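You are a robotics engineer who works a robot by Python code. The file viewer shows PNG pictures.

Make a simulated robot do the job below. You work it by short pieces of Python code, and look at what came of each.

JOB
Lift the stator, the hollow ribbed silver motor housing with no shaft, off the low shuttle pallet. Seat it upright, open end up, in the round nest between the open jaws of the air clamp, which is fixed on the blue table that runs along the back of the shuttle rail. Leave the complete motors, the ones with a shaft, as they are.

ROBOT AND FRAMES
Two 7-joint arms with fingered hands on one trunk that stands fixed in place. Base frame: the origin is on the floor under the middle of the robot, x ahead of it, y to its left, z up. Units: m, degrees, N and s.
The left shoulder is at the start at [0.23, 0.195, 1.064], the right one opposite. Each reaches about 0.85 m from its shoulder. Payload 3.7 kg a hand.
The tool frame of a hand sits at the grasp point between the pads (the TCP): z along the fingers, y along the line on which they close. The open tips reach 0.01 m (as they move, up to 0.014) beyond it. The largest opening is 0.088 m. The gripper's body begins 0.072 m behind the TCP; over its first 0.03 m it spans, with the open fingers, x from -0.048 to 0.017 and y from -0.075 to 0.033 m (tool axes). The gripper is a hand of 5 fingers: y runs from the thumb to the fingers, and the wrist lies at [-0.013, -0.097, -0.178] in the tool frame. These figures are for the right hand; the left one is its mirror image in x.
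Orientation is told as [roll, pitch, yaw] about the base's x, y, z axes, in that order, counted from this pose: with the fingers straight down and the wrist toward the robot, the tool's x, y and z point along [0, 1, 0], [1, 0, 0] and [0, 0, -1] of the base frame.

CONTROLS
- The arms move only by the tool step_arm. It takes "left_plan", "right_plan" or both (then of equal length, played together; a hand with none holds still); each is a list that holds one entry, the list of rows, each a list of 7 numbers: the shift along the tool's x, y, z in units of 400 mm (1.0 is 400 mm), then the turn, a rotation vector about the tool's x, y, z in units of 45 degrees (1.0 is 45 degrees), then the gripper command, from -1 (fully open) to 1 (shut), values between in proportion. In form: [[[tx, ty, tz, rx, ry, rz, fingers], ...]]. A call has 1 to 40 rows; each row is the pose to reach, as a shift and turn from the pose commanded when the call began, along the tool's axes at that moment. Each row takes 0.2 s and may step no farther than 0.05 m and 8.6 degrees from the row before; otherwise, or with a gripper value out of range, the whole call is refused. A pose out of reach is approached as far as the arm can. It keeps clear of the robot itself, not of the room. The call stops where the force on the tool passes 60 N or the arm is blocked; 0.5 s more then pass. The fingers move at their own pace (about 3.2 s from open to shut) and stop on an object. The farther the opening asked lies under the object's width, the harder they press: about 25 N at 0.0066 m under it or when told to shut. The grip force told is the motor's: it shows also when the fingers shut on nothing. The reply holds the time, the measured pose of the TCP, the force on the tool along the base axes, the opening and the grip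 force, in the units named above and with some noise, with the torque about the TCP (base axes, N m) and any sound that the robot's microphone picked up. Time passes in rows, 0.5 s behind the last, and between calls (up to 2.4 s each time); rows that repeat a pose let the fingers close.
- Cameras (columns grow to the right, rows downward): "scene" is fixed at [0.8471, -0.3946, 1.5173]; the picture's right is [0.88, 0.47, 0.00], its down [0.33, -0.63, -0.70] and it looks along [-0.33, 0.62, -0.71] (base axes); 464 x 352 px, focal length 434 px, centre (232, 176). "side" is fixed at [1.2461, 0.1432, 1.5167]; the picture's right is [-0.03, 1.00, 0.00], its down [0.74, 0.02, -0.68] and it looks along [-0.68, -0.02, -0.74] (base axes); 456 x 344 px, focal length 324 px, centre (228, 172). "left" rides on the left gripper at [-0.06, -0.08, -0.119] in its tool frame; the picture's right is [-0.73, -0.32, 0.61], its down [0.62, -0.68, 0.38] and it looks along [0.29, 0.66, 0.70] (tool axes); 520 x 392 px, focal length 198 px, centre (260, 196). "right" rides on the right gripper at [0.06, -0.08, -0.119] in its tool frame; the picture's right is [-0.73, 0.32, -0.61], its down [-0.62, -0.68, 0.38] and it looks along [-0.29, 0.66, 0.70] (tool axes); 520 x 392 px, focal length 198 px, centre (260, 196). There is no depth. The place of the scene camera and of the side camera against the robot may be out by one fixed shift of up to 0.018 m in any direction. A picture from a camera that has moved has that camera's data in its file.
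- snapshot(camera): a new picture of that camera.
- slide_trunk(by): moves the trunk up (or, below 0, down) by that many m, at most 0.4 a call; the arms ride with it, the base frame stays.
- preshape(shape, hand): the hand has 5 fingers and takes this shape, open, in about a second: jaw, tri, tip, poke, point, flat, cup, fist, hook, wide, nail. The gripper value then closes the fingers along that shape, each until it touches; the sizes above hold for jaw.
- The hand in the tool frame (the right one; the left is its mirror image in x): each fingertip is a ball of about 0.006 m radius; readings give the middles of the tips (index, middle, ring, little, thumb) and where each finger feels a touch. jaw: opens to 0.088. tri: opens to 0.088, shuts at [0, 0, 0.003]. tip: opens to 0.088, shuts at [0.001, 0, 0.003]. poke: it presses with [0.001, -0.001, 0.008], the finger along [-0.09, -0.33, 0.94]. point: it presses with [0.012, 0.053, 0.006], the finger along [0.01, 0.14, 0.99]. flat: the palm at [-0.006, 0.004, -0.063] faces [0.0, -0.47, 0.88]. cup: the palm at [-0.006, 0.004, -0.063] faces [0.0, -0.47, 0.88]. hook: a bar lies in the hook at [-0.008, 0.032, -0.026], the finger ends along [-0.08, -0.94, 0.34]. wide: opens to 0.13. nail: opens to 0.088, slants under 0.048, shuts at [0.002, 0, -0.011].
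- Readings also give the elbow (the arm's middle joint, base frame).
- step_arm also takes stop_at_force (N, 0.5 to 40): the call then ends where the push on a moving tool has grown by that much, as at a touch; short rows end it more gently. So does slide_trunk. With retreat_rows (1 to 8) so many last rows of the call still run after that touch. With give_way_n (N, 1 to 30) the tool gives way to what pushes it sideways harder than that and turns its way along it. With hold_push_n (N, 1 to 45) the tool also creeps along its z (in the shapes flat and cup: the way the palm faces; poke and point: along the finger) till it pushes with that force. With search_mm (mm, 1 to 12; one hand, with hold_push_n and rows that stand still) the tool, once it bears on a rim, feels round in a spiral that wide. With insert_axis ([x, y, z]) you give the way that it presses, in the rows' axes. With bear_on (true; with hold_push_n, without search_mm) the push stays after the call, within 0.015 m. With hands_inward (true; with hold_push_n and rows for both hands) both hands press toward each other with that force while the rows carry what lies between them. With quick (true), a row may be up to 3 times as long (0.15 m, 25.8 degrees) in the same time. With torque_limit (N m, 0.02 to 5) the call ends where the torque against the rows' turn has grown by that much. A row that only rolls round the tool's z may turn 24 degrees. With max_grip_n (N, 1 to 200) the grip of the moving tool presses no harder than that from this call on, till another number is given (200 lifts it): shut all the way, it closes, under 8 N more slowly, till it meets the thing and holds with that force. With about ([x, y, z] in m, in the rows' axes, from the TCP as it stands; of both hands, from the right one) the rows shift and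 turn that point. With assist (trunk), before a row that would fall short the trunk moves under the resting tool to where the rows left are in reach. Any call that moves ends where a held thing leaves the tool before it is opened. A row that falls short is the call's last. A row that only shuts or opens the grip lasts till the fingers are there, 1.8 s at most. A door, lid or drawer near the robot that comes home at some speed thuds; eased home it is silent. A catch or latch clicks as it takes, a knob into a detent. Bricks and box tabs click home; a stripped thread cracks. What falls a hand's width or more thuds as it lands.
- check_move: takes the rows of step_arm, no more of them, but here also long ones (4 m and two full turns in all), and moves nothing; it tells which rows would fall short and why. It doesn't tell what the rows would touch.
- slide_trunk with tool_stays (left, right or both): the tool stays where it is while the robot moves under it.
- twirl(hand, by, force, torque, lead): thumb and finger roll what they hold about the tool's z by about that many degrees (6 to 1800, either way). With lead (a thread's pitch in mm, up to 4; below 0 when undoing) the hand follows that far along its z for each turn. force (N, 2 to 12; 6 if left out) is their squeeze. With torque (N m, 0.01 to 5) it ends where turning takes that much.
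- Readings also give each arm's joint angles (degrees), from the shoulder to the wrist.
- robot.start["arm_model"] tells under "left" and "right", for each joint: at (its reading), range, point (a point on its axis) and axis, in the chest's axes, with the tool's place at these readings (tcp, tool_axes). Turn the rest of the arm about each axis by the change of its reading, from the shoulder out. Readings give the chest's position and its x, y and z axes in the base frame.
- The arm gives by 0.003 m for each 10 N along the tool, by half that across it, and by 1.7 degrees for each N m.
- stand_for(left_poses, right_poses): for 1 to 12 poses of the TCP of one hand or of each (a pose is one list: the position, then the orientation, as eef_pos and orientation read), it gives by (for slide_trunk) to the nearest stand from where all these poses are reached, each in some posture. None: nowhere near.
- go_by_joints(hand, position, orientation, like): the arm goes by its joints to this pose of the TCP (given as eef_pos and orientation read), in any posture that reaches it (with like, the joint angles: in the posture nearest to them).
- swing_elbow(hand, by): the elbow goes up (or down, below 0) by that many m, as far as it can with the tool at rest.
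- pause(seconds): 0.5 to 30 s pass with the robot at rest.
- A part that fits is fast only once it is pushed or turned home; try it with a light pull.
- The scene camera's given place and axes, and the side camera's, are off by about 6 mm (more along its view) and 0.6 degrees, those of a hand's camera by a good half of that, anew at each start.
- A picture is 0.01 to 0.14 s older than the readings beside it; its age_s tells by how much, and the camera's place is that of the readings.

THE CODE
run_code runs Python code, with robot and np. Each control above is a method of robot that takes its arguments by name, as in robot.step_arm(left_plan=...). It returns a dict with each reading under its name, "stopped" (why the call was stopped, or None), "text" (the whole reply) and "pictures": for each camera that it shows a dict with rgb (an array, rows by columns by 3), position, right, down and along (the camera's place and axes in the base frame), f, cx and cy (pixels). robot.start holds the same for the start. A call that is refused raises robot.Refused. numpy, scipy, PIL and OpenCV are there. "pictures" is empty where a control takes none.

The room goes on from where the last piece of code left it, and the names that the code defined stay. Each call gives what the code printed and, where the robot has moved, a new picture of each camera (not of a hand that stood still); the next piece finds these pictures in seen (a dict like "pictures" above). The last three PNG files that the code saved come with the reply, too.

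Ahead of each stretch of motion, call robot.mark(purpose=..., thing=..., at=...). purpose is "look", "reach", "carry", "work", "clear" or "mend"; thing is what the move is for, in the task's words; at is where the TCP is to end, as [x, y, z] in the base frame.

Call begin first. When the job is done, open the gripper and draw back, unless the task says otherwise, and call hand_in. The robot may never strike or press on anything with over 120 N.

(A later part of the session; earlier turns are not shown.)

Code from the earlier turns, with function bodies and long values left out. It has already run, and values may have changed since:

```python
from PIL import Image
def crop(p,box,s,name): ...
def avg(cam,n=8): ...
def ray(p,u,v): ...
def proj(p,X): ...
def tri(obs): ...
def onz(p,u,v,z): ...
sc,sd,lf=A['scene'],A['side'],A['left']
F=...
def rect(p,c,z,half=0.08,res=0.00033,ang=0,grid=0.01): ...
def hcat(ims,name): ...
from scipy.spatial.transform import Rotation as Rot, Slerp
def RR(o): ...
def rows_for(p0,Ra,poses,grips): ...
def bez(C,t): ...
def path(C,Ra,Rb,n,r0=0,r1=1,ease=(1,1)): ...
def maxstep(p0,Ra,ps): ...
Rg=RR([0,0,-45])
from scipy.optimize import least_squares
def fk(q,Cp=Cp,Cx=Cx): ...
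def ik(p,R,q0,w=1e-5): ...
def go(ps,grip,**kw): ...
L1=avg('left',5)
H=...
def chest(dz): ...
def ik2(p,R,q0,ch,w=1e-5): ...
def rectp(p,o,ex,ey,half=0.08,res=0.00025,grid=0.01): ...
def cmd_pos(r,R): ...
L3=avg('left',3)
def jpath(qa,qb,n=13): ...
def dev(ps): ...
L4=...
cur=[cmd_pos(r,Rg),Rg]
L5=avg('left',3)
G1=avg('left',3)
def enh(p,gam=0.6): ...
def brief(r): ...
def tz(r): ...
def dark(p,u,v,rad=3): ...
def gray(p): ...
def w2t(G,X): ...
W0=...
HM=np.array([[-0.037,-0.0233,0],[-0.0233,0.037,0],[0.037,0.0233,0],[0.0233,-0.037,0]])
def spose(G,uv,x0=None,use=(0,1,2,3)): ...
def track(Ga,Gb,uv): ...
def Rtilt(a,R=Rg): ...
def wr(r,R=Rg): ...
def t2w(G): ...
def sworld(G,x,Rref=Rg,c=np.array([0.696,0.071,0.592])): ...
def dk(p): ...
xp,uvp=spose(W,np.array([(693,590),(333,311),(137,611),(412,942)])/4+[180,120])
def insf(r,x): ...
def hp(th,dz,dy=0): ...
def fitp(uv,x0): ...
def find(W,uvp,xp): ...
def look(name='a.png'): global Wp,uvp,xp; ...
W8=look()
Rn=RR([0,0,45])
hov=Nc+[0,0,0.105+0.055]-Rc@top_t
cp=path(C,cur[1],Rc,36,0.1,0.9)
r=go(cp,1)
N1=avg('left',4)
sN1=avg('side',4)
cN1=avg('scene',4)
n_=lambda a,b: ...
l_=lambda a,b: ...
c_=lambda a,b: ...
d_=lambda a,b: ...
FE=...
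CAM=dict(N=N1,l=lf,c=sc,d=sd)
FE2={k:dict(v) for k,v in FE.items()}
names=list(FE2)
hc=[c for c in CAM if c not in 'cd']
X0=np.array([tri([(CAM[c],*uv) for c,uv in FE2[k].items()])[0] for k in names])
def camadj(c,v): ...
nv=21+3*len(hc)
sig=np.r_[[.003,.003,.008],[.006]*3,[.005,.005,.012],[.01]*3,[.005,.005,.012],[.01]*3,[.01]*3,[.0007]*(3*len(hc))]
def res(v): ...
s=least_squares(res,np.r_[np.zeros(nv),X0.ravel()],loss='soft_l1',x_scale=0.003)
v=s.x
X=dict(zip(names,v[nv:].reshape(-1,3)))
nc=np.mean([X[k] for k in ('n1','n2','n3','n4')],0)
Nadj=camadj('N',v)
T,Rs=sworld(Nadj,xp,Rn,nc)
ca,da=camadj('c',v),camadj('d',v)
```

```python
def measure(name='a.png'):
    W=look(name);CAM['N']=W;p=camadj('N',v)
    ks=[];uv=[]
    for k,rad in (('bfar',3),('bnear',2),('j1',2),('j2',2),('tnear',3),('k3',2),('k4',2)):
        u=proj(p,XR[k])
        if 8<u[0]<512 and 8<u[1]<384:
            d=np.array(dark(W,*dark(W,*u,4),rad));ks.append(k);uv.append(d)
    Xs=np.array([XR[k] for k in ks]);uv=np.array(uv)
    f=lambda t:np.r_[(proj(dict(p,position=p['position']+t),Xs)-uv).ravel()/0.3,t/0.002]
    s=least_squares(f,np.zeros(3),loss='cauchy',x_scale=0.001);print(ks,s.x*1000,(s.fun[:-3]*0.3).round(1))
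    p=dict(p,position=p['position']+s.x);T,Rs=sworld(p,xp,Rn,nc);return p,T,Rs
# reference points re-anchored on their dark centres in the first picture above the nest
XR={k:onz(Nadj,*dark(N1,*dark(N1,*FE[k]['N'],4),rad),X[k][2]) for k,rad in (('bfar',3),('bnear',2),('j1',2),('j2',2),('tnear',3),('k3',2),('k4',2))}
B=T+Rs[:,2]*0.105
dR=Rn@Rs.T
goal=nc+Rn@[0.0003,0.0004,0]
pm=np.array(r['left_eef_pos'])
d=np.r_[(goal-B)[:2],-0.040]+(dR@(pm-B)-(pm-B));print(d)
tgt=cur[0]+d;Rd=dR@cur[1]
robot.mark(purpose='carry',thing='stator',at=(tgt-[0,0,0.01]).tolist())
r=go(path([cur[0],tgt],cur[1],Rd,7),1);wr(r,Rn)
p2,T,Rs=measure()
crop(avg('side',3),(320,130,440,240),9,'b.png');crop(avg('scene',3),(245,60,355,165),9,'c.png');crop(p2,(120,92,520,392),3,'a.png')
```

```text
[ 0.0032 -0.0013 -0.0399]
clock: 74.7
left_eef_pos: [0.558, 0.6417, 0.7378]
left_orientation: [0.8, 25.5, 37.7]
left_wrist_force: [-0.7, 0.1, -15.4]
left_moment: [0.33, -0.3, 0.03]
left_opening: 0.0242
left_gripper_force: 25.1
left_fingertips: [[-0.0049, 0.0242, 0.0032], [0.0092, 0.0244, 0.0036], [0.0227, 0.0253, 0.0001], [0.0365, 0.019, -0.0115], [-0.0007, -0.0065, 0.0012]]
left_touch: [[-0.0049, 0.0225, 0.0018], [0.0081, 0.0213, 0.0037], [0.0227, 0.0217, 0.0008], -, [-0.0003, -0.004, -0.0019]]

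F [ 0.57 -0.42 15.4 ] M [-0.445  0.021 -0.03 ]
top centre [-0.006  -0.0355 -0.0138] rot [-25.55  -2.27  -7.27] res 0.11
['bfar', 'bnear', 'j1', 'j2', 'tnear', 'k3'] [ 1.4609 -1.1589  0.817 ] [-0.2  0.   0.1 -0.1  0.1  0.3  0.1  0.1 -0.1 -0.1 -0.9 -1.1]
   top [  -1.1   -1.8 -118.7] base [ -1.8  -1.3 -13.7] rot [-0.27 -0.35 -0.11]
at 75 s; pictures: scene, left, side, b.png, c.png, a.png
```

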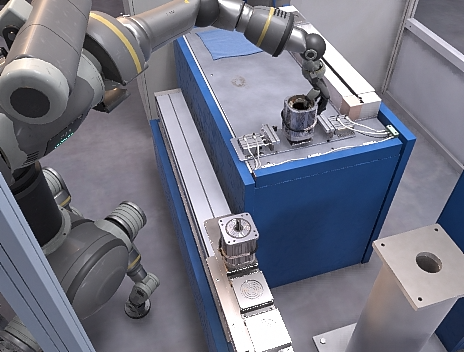

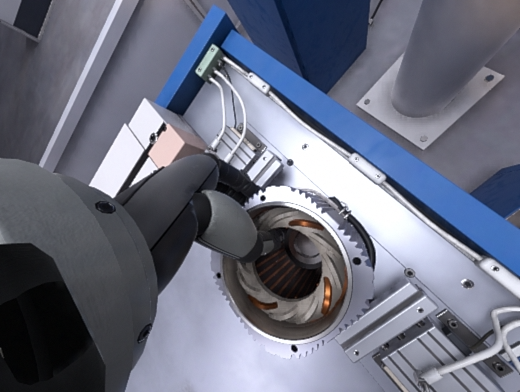

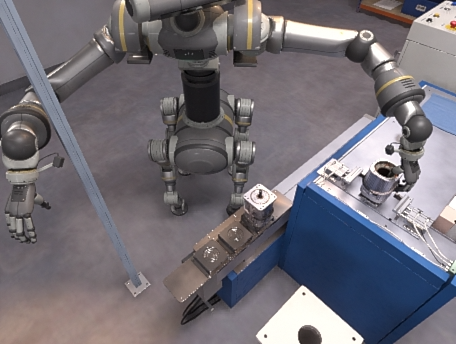

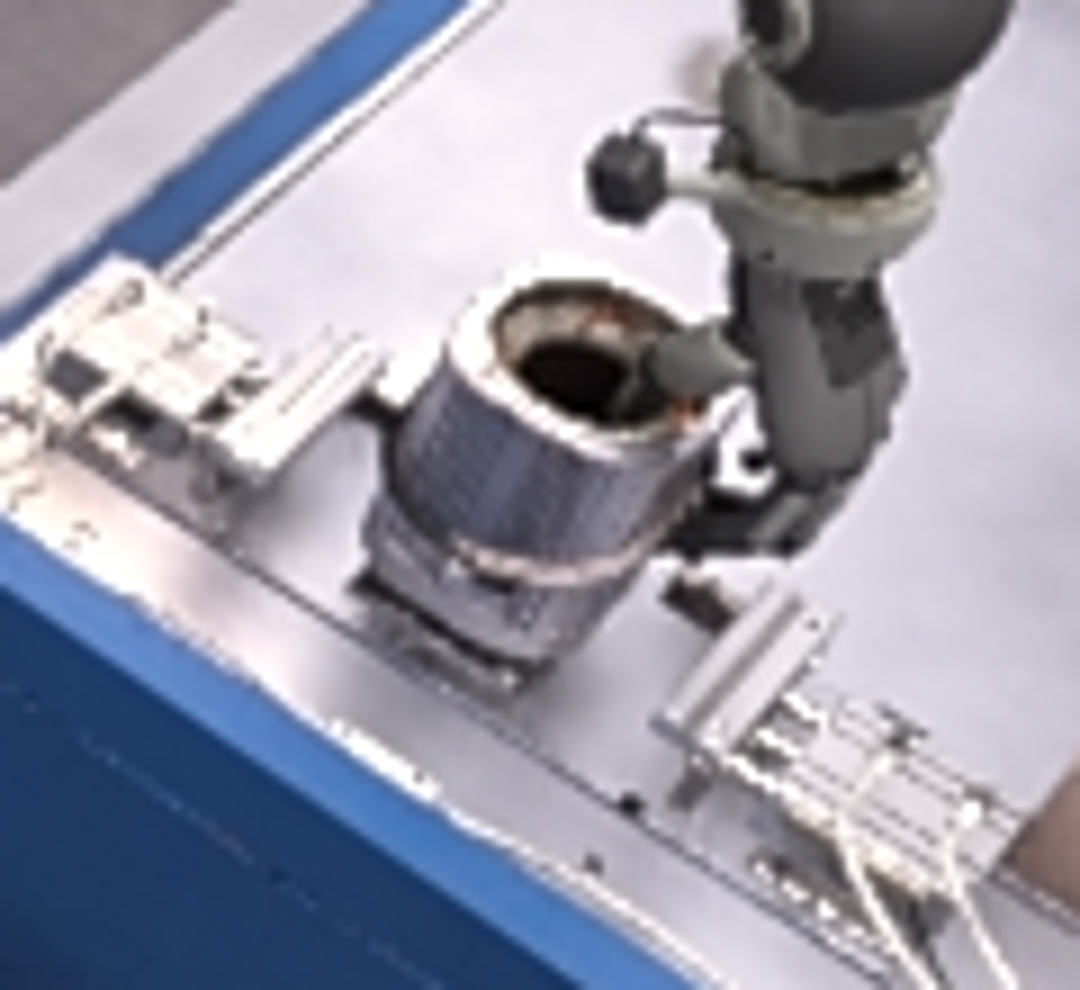

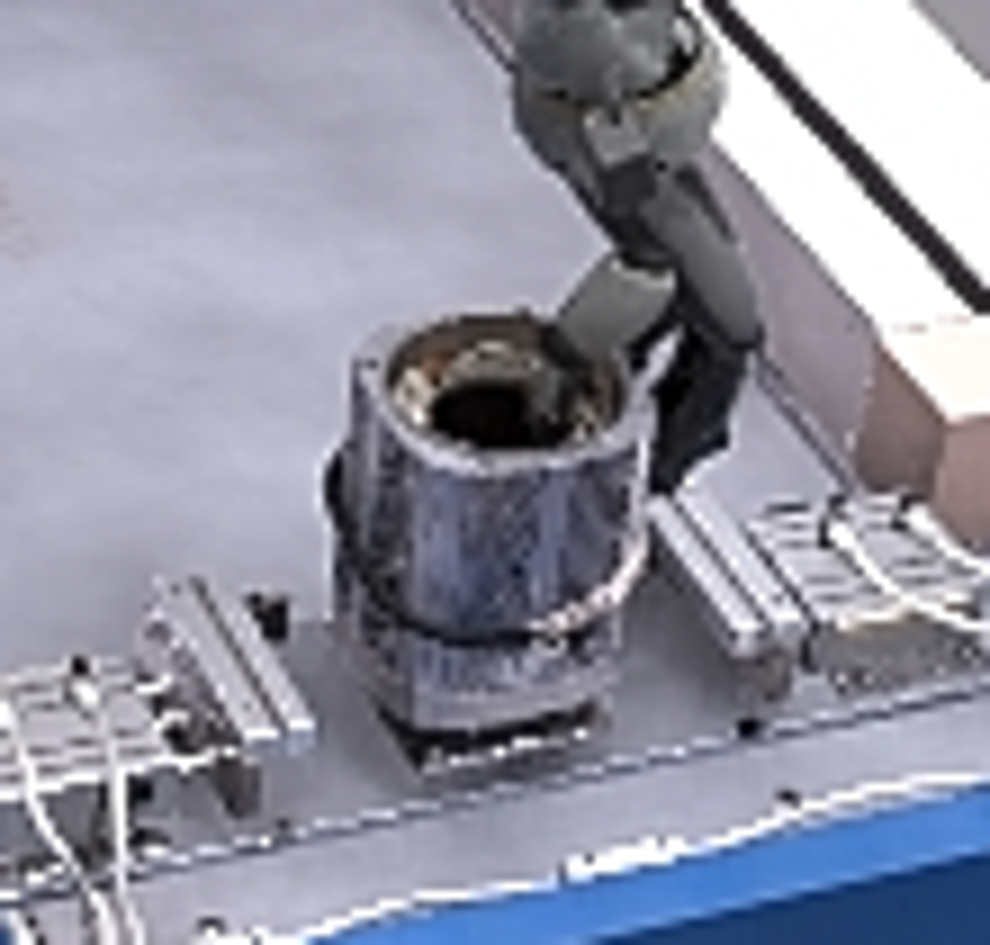

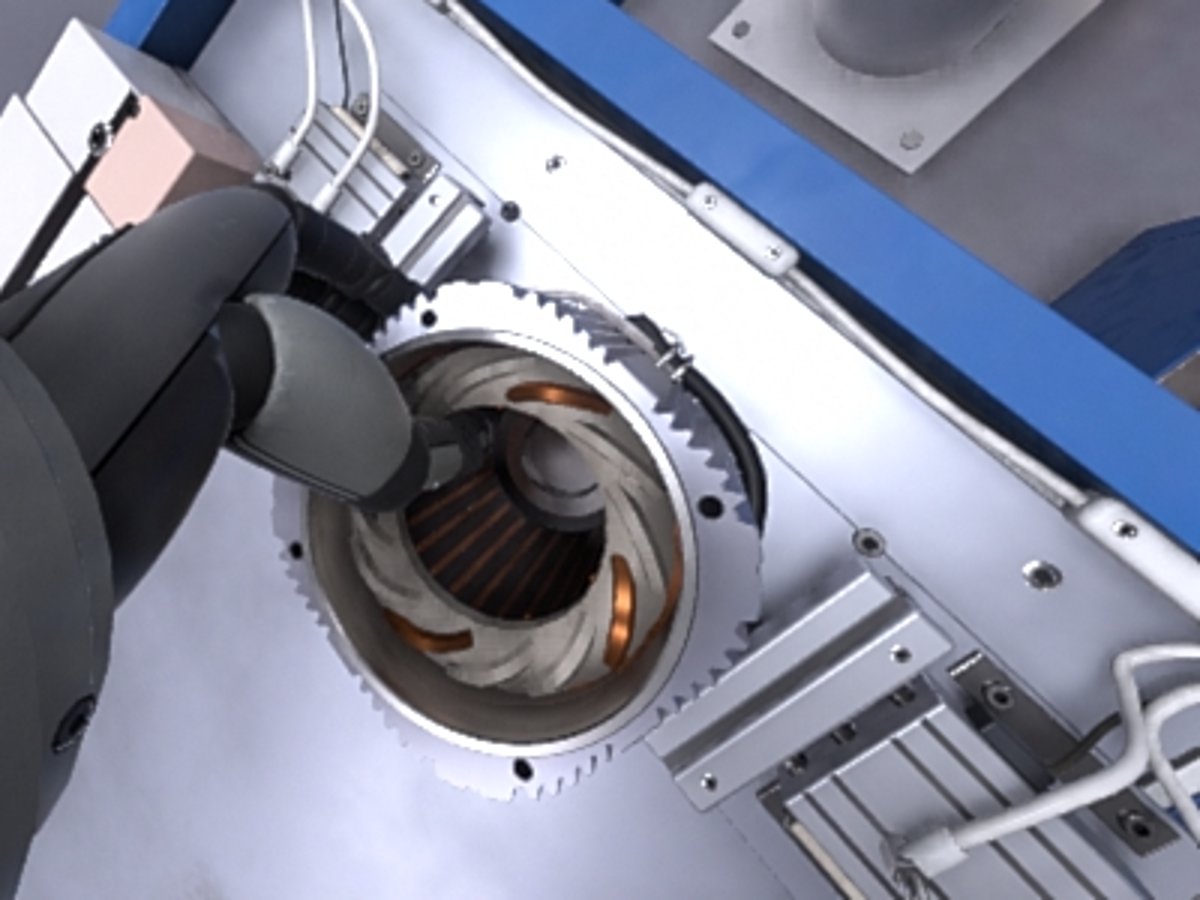

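```python
lat=Rn@[0.0019,0.0016,0];c_0=cur[0].copy()
ps=[(c_0+lat*a-[0,0,z],Rd) for a,z in ((0.5,0.002),(1,0.005),(1,0.008),(1,0.010),(1,0.012),(1,0.014),(1,0.016),(1,0.018),(1,0.020),(1,0.022),(1,0.024))]
r=go(ps,1,stop_at_force=8);wr(r,Rn)
p3,T,Rs=measure()
crop(avg('side',3),(320,130,440,240),9,'b.png');crop(avg('scene',3),(245,60,355,165),9,'c.png');crop(p3,(120,92,520,392),3,'a.png')
```

```text
clock: 76.7
left_eef_pos: [0.5573, 0.643, 0.7276]
left_orientation: [0.6, 25.4, 37.6]
left_wrist_force: [0.7, -0.7, -12.1]
left_moment: [0.26, -0.33, 0.01]
left_opening: 0.0242
left_gripper_force: 25.0
left_fingertips: [[-0.0049, 0.0242, 0.0032], [0.009, 0.024, 0.0031], [0.0227, 0.0253, 0.0001], [0.0365, 0.019, -0.0115], [-0.0007, -0.0065, 0.0012]]
left_touch: [[-0.0053, 0.0221, 0.0024], [0.0083, 0.0212, 0.0037], [0.0221, 0.0213, -0.0003], -, [-0.0014, -0.0044, -0.0016]]
stopped in row 7 (left hand): the force on the tool changed by as much as was asked; the commanded pose now lies on the row's line, as far along as the tool got

F [-0.99 -0.   12.1 ] M [-0.417 -0.049 -0.01 ]
top centre [-0.006  -0.0356 -0.0141] rot [-25.1   -2.36  -7.57] res 0.04
['bfar', 'bnear', 'j1', 'j2', 'tnear'] [0.6291 0.0822 0.6429] [-0.  -0.  -0.1 -0.3  0.   0.4  0.3  0.1 -0.1 -0.5]
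   top [   0.3   -0.1 -108.9] base [-0.4 -0.6 -3.9] rot [ 0.25 -0.38 -0.38]
at 77 s; pictures: scene, left, side, b.png, c.png, a.png
```

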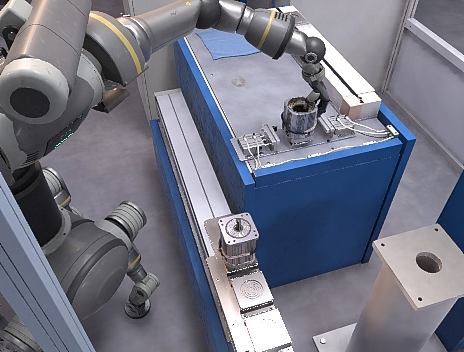

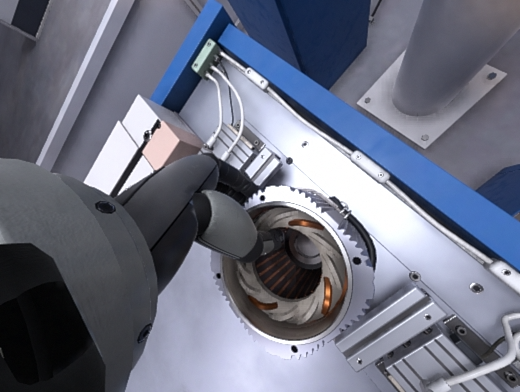

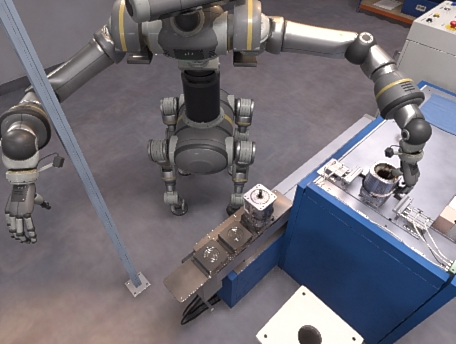

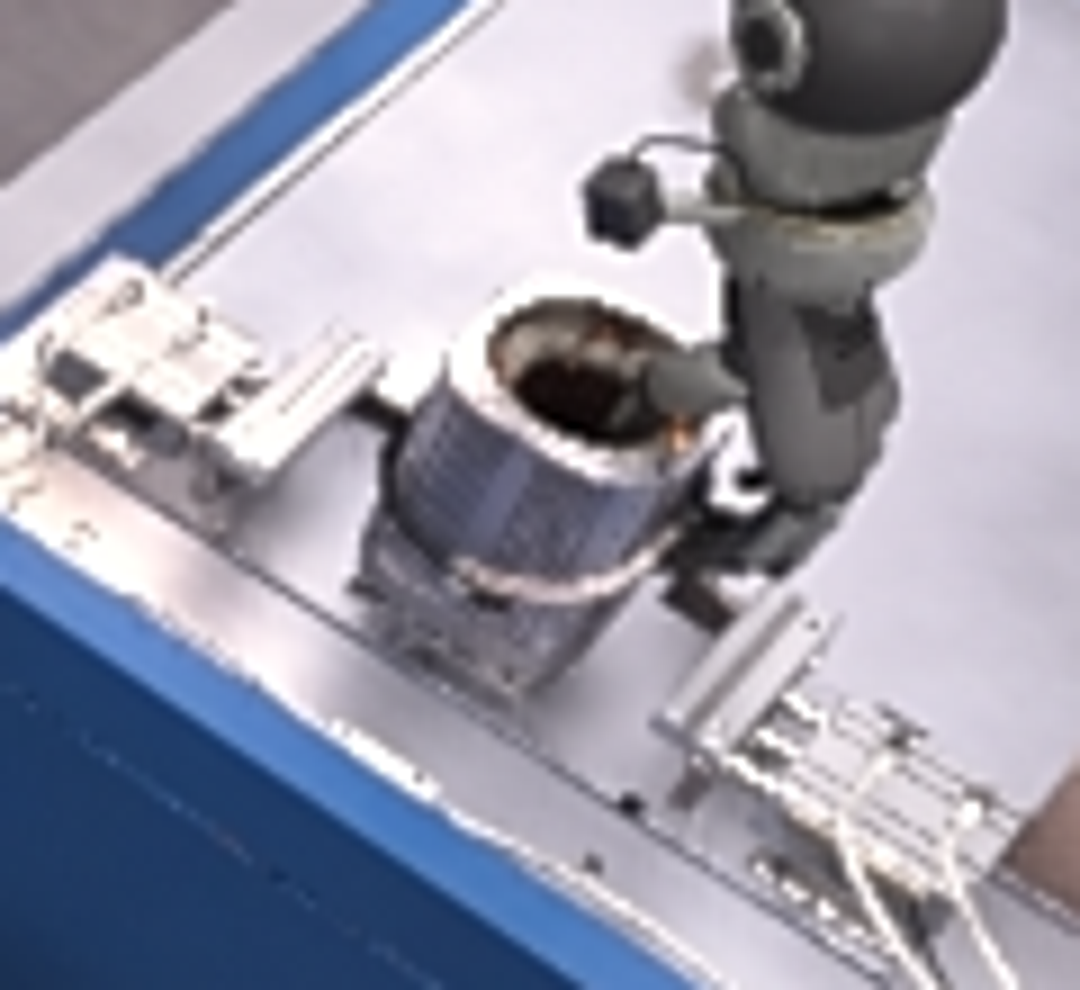

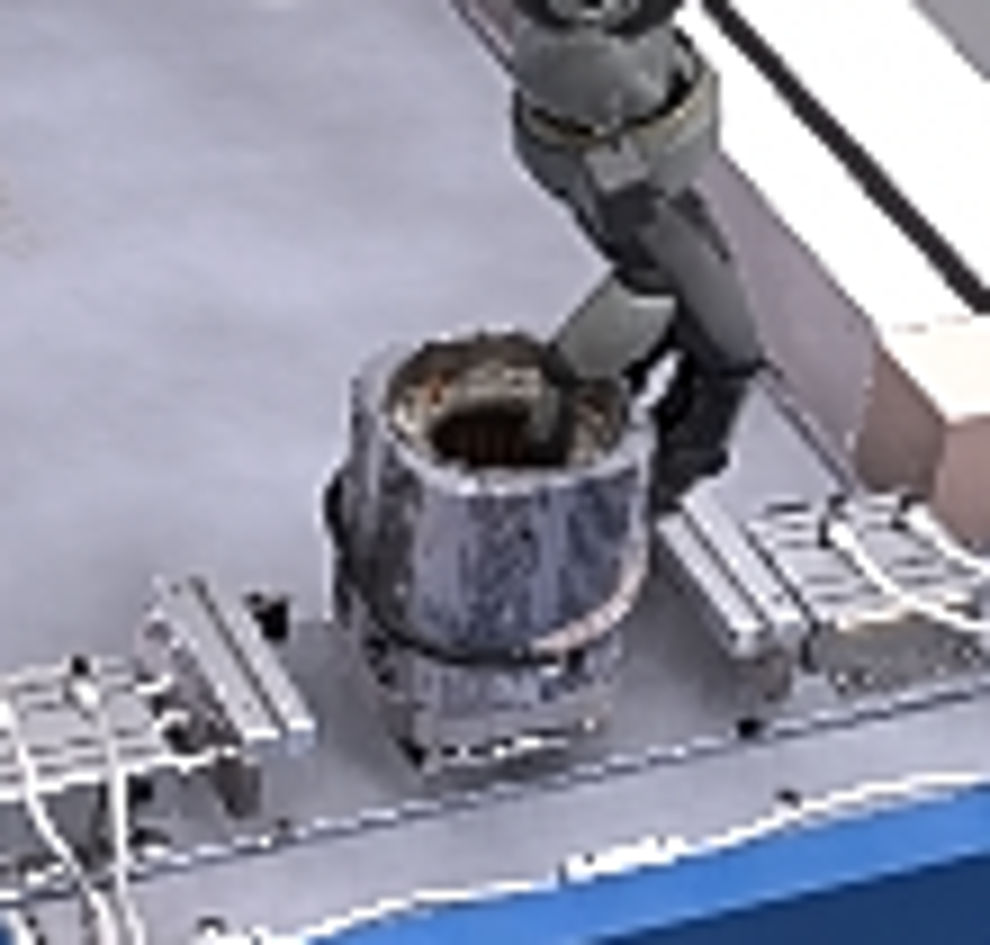

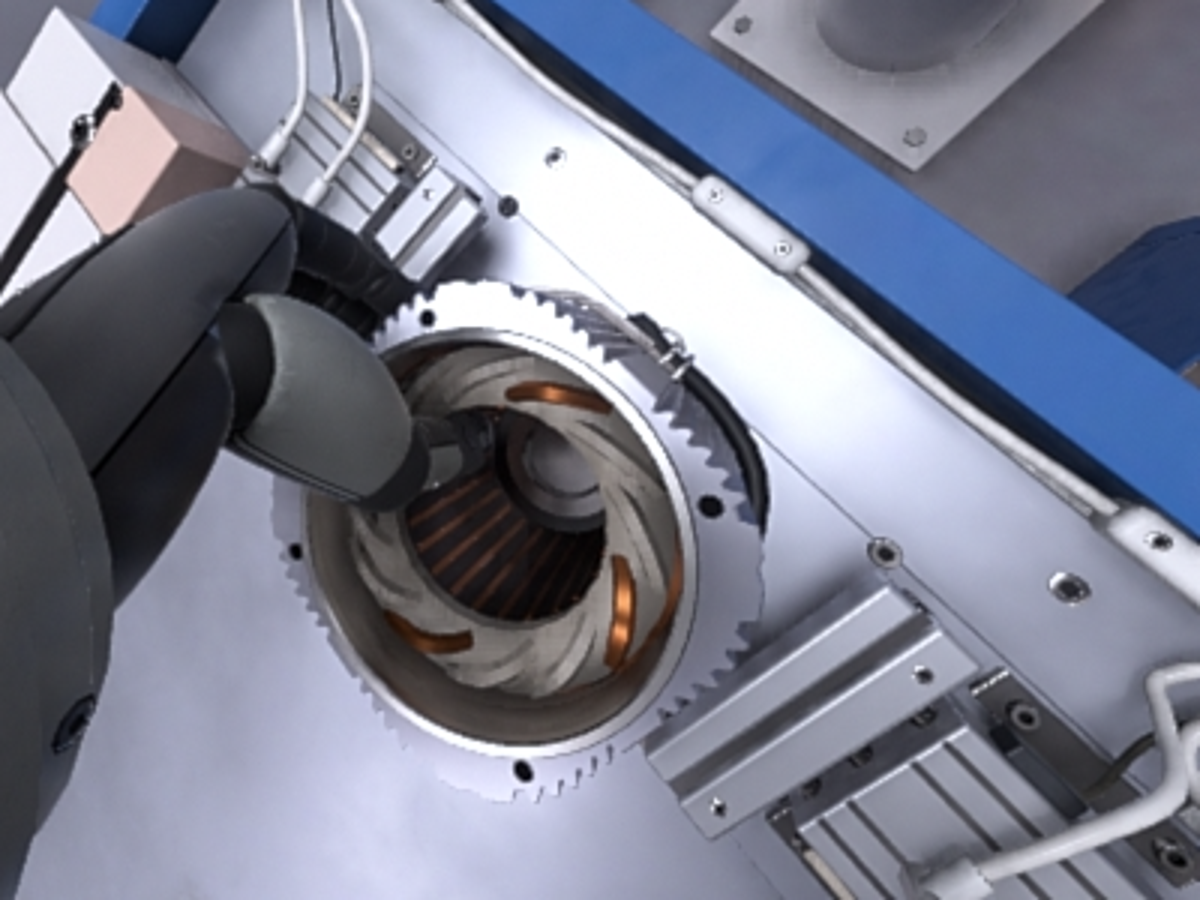

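```python
c_1=cur[0].copy();R_1=cur[1]
t=c_1+Rn@[0.0015,0.005,0.001]
robot.mark(purpose='work',thing='stator',at=t.tolist())
r=go(path([c_1,t],R_1,R_1,4),1);wr(r,Rn)
p4,T,Rs=measure()
```

```text
clock: 77.8
left_eef_pos: [0.5582, 0.6457, 0.7272]
left_orientation: [0.7, 25.9, 38.2]
left_wrist_force: [-1.6, -3.4, -13.7]
left_moment: [0.17, -0.18, 0.02]
left_opening: 0.0241
left_gripper_force: 25.1
left_fingertips: [[-0.005, 0.0242, 0.0026], [0.0101, 0.0225, 0.0024], [0.0227, 0.0253, 0.0001], [0.0365, 0.019, -0.0115], [-0.0007, -0.0065, 0.0012]]
left_touch: [[-0.0053, 0.0226, 0.0014], [0.0086, 0.021, 0.0029], [0.0223, 0.0202, -0.0001], -, [-0.0012, -0.0036, -0.0006]]

F [-1.27 -3.54 13.7 ] M [-0.247 -0.007 -0.02 ]
top centre [-0.0058 -0.0355 -0.0143] rot [-24.74  -2.34  -7.35] res 0.07
['bfar', 'bnear', 'j1', 'j2', 'tnear'] [ 1.4544 -0.8224  0.6892] [ 0.4 -0.1 -0.1 -0.1  0.2  0.5 -0.1  0.  -0.4 -0.1]
   top [   1.2    3.2 -109.4] base [ 0.8  1.5 -4.4] rot [ 0.93 -0.2  -0.72]
at 78 s; pictures: scene, side, a.png
```

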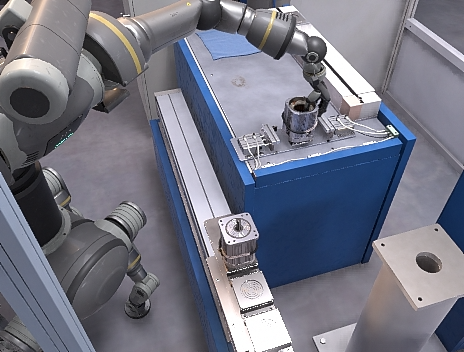

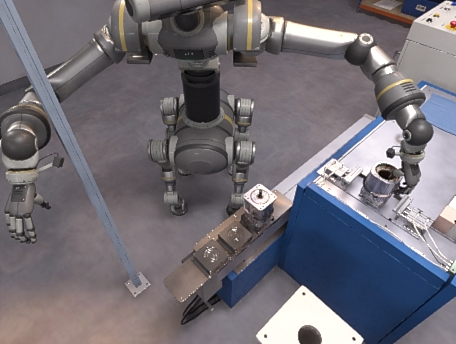

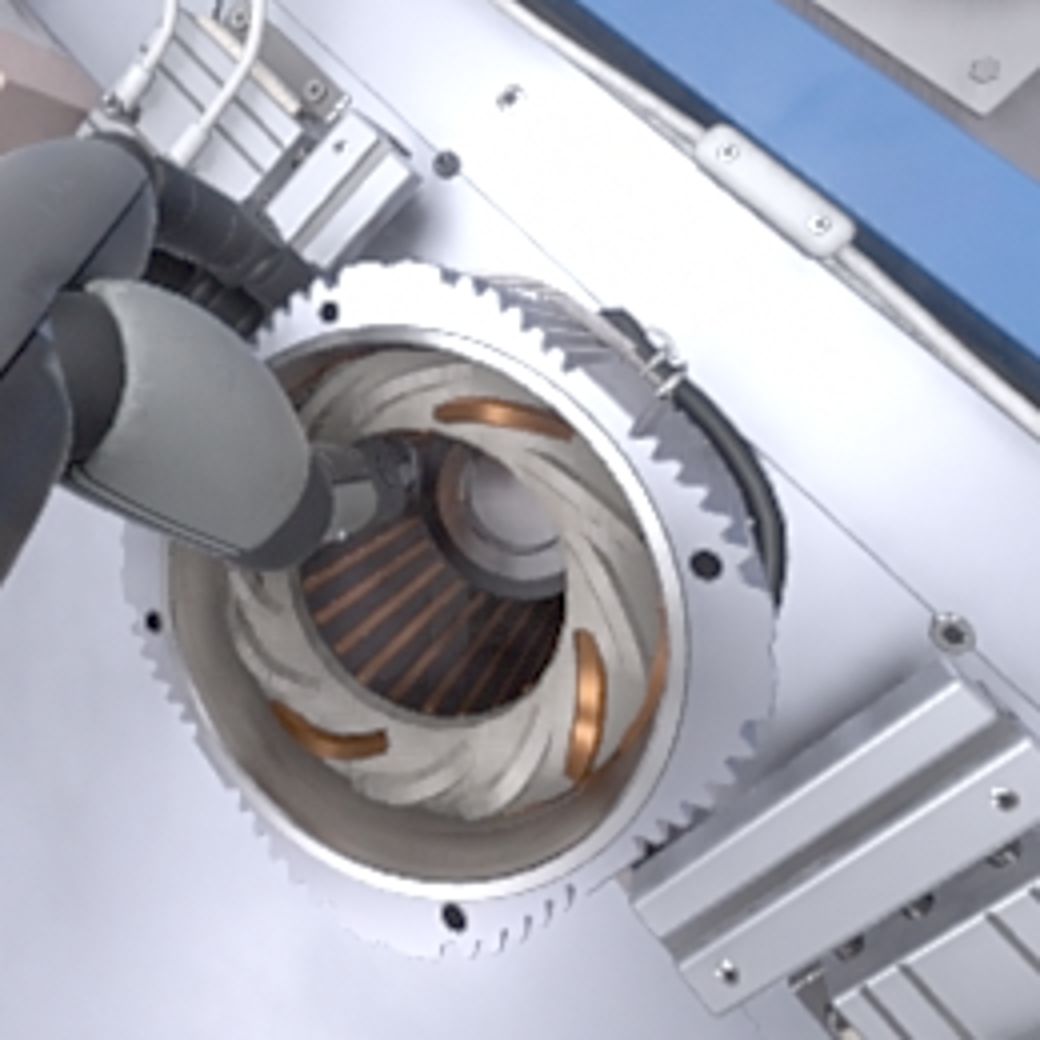

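```python
t=c_1+Rn@[0.0004,0.001,0.0065]
robot.mark(purpose='carry',thing='stator',at=t.tolist())
r=go(path([cur[0],c_1+Rn@[0.0004,0.001,0.002],t],R_1,R_1,4),1);wr(r,Rn)
p5,T,Rs=measure()
```

```text
clock: 78.8
left_eef_pos: [0.557, 0.6442, 0.7263]
left_orientation: [0.8, 25.0, 38.2]
left_wrist_force: [2.4, 2.3, -1.4]
left_moment: [0.36, -0.36, 0.01]
left_opening: 0.0242
left_gripper_force: 24.7
left_fingertips: [[-0.005, 0.0242, 0.0026], [0.0101, 0.0225, 0.0024], [0.0227, 0.0253, 0.0001], [0.0365, 0.019, -0.0115], [-0.0007, -0.0065, 0.0012]]
left_touch: [[-0.0045, 0.0216, 0.0019], [0.0075, 0.021, 0.0052], [0.0219, 0.021, -0.0016], -, [-0.0011, -0.0037, -0.0009]]

F [-0.07  3.32  1.4 ] M [-0.509 -0.    -0.01 ]
top centre [-0.0061 -0.0358 -0.0147] rot [-25.08  -2.19  -7.48] res 0.14
['bfar', 'bnear', 'j1', 'j2', 'tnear'] [1.6897 0.5363 1.4505] [-0.1  0.   0.  -0.2  0.9  0.1  1.   0.1 -0.3 -0.3]
   top [   1.1    1.2 -110. ] base [ 0.7  1.5 -5. ] rot [-0.13 -0.26 -0.92]
at 79 s; pictures: scene, side, a.png
```

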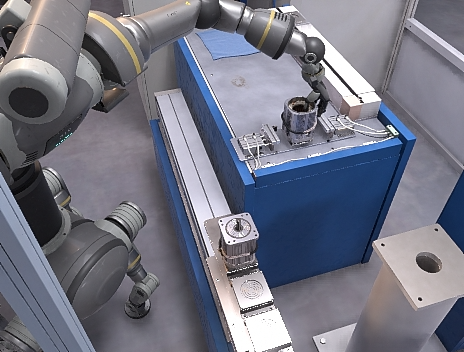

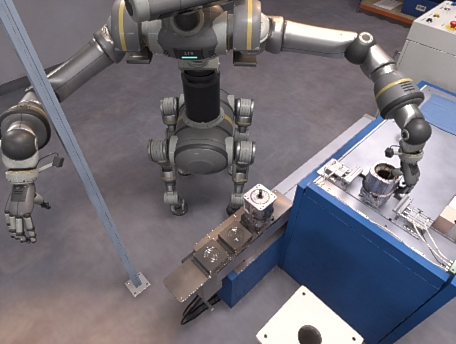

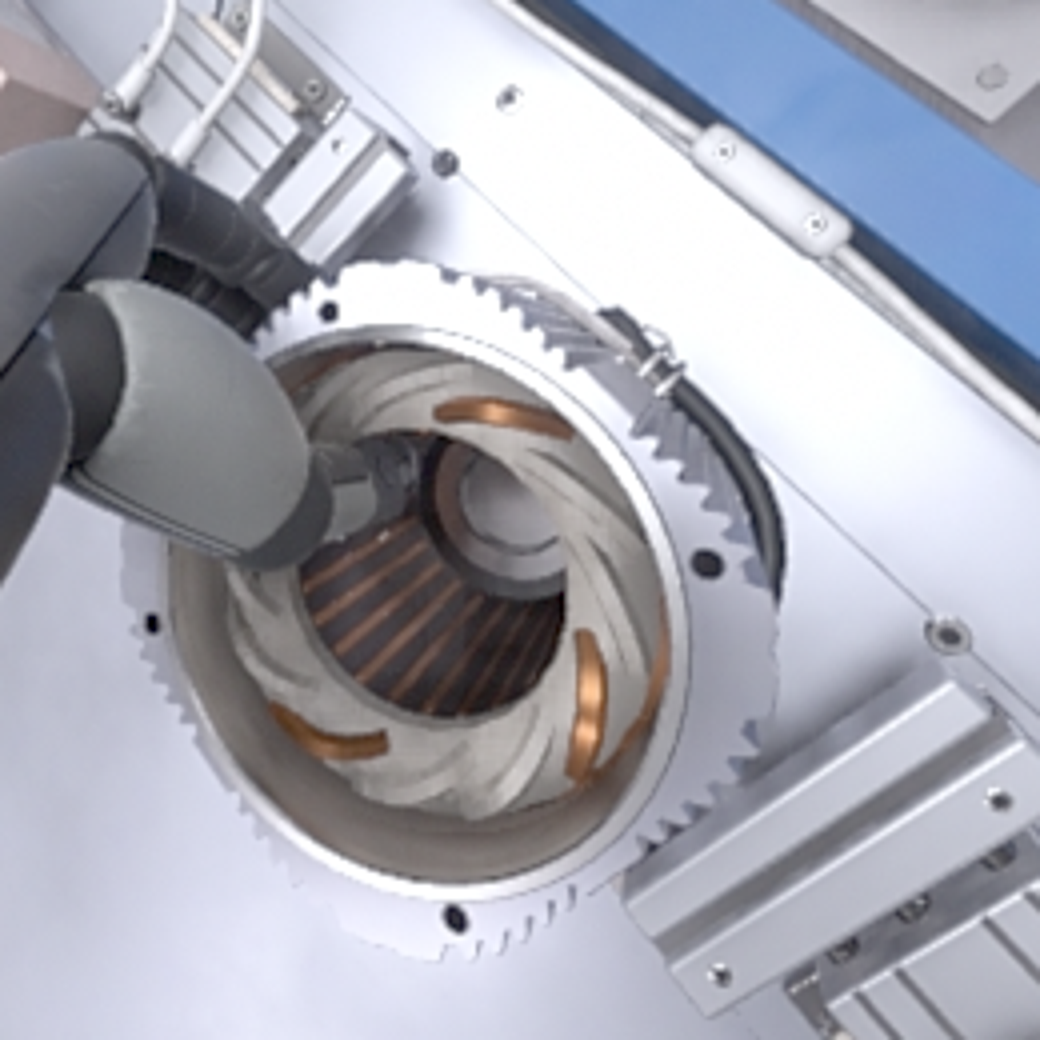

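```python
out=cur[0]+Rn@[0,0.005,-0.15]
robot.mark(purpose='clear',thing='stator',at=out.tolist())
t=cur[0]+Rn@[0,0.005,-0.002]
r=go([(cur[0],R_1),(t,R_1)],-0.25);wr(r,Rn)
p6,T,Rs=measure();insf(r,xp)
crop(avg('side',3),(320,130,440,240),9,'b.png')
```

```text
clock: 82.8
left_eef_pos: [0.5601, 0.648, 0.7213]
left_orientation: [0.8, 25.6, 38.2]
left_wrist_force: [-0.6, -0.4, -0.2]
left_moment: [0.0, -0.01, 0.0]
left_opening: 0.0543
left_gripper_force: 0.1
left_fingertips: [[-0.0046, 0.0328, 0.0047], [0.0093, 0.0336, 0.003], [0.0229, 0.0343, 0.0001], [0.0359, 0.0356, -0.0101], [0.0002, -0.0342, 0.0015]]

F [ 0.14 -0.71  0.2 ] M [-0.007 -0.007  0.   ]
top centre [-0.0062 -0.0422 -0.0176] rot [-25.56  -2.32  -7.53] res 0.01
['bfar', 'bnear', 'j1', 'j2', 'tnear'] [ 0.4257 -0.556   1.6405] [-0.  -0.  -0.6 -1.1  0.6  0.3  0.1  0.  -0.5 -0.5]
   top [   1.     0.6 -108.8] base [ 0.6  0.7 -3.8] rot [-0.07 -0.19 -0.88]
 tips [[-7.3, 58.3, 64.0], [6.3, 61.7, 62.7], [19.5, 65.4, 60.2], [31.5, 72.7, 51.5], [5.2, 0.5, 32.1]]
at 83 s; pictures: scene, left, side, a.png, b.png
```

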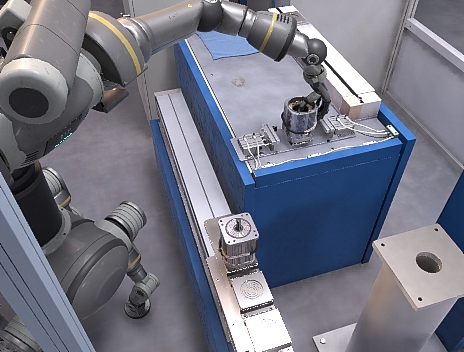

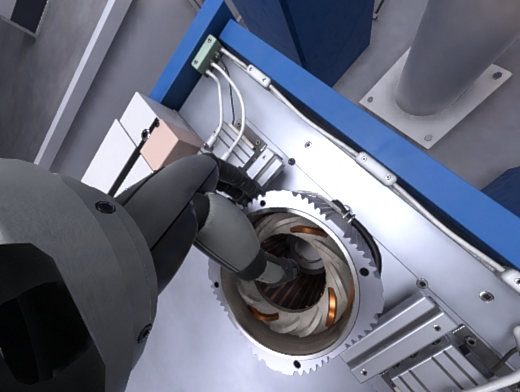

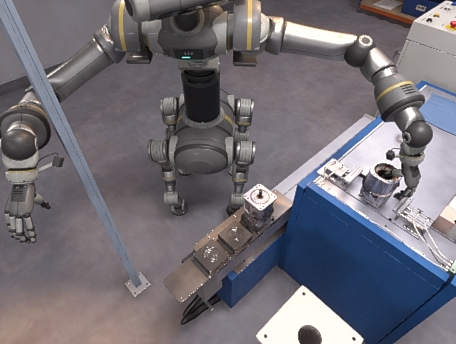

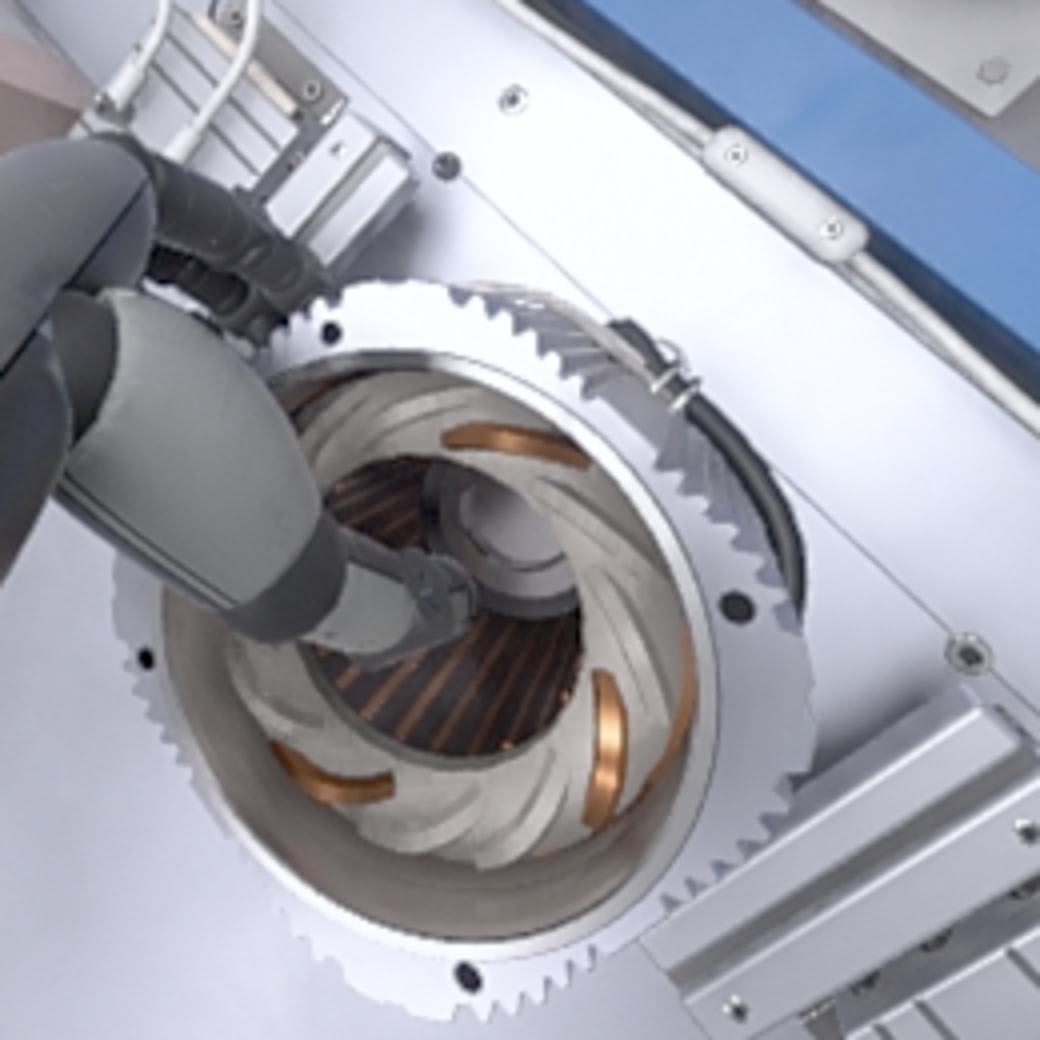

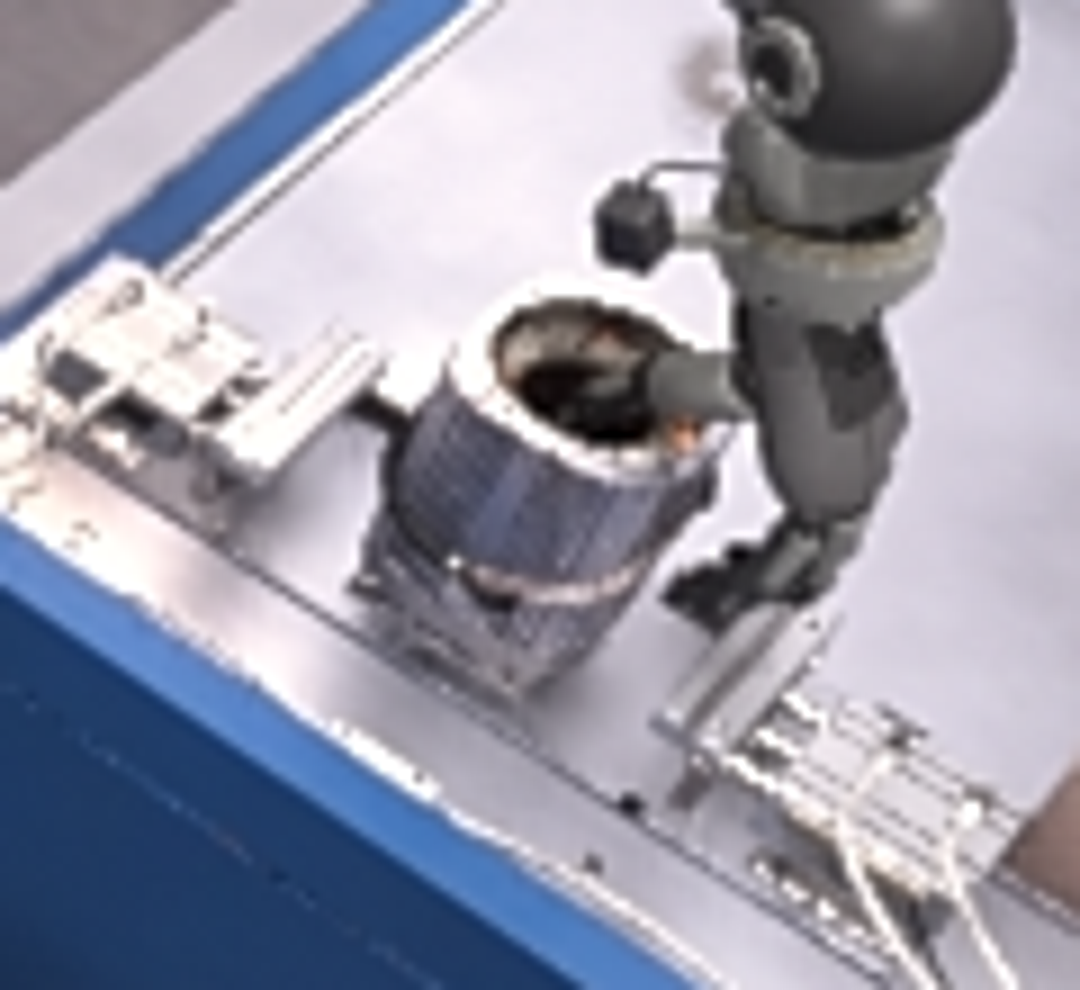

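```python
c_2=cur[0].copy();out=c_2+Rn@[0,0.005,-0.18]
ps=path([c_2,c_2+Rn@[0,0.007,-0.015],c_2+Rn@[0,0.006,-0.06],out],R_1,R_1,10)
gs=[-0.25 if p[2]-c_2[2]<0.10 else -1 for p,_ in ps]
t=robot.check_move(left_plan=[rows_for(*cur,ps,gs)])['text'];print(t)
if t.startswith('every'):
    robot.mark(purpose='clear',thing='stator',at=out.tolist())
    r=go(ps,gs)
E=avg('left',1);CAM['N']=E;pe=camadj('N',v);se=avg('side',3);ce=avg('scene',3)
hcat([rect(p,nc,nc[2]+0.109,0.06,0.00024,45) for p in (dict(ca,rgb=ce['rgb']),dict(da,rgb=se['rgb']),pe)],'a.png')
hcat([Image.fromarray(se['rgb']).crop((320,130,440,240)).resize((840,770),Image.BICUBIC),Image.fromarray(ce['rgb']).crop((245,60,355,170)).resize((770,770),Image.BICUBIC)],'b.png')
hcat([Image.fromarray(x['rgb']).crop((200,200,290,300)).resize((630,700),Image.BICUBIC) for x in (sc,ce)],'c.png')
```

```text
every row is in reach
left fingertips at the last pose, as now bent (base frame): [[0.589, 0.665, 0.883], [0.582, 0.677, 0.884], [0.574, 0.688, 0.887], [0.57, 0.702, 0.896], [0.539, 0.632, 0.914]]
clock: 85.3
left_eef_pos: [0.5626, 0.6522, 0.903]
left_orientation: [0.9, 25.5, 38.2]
left_wrist_force: [-0.9, -0.2, 0.2]
left_moment: [-0.04, 0.0, 0.01]
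left_opening: 0.0879
left_gripper_force: 0.2
left_fingertips: [[-0.0044, 0.0487, 0.0018], [0.009, 0.0503, 0.0044], [0.0228, 0.0508, -0.0001], [0.0363, 0.047, -0.0153], [0.0002, -0.0508, 0.0012]]
at 85 s; pictures: scene, left, side, a.png, b.png, c.png
```

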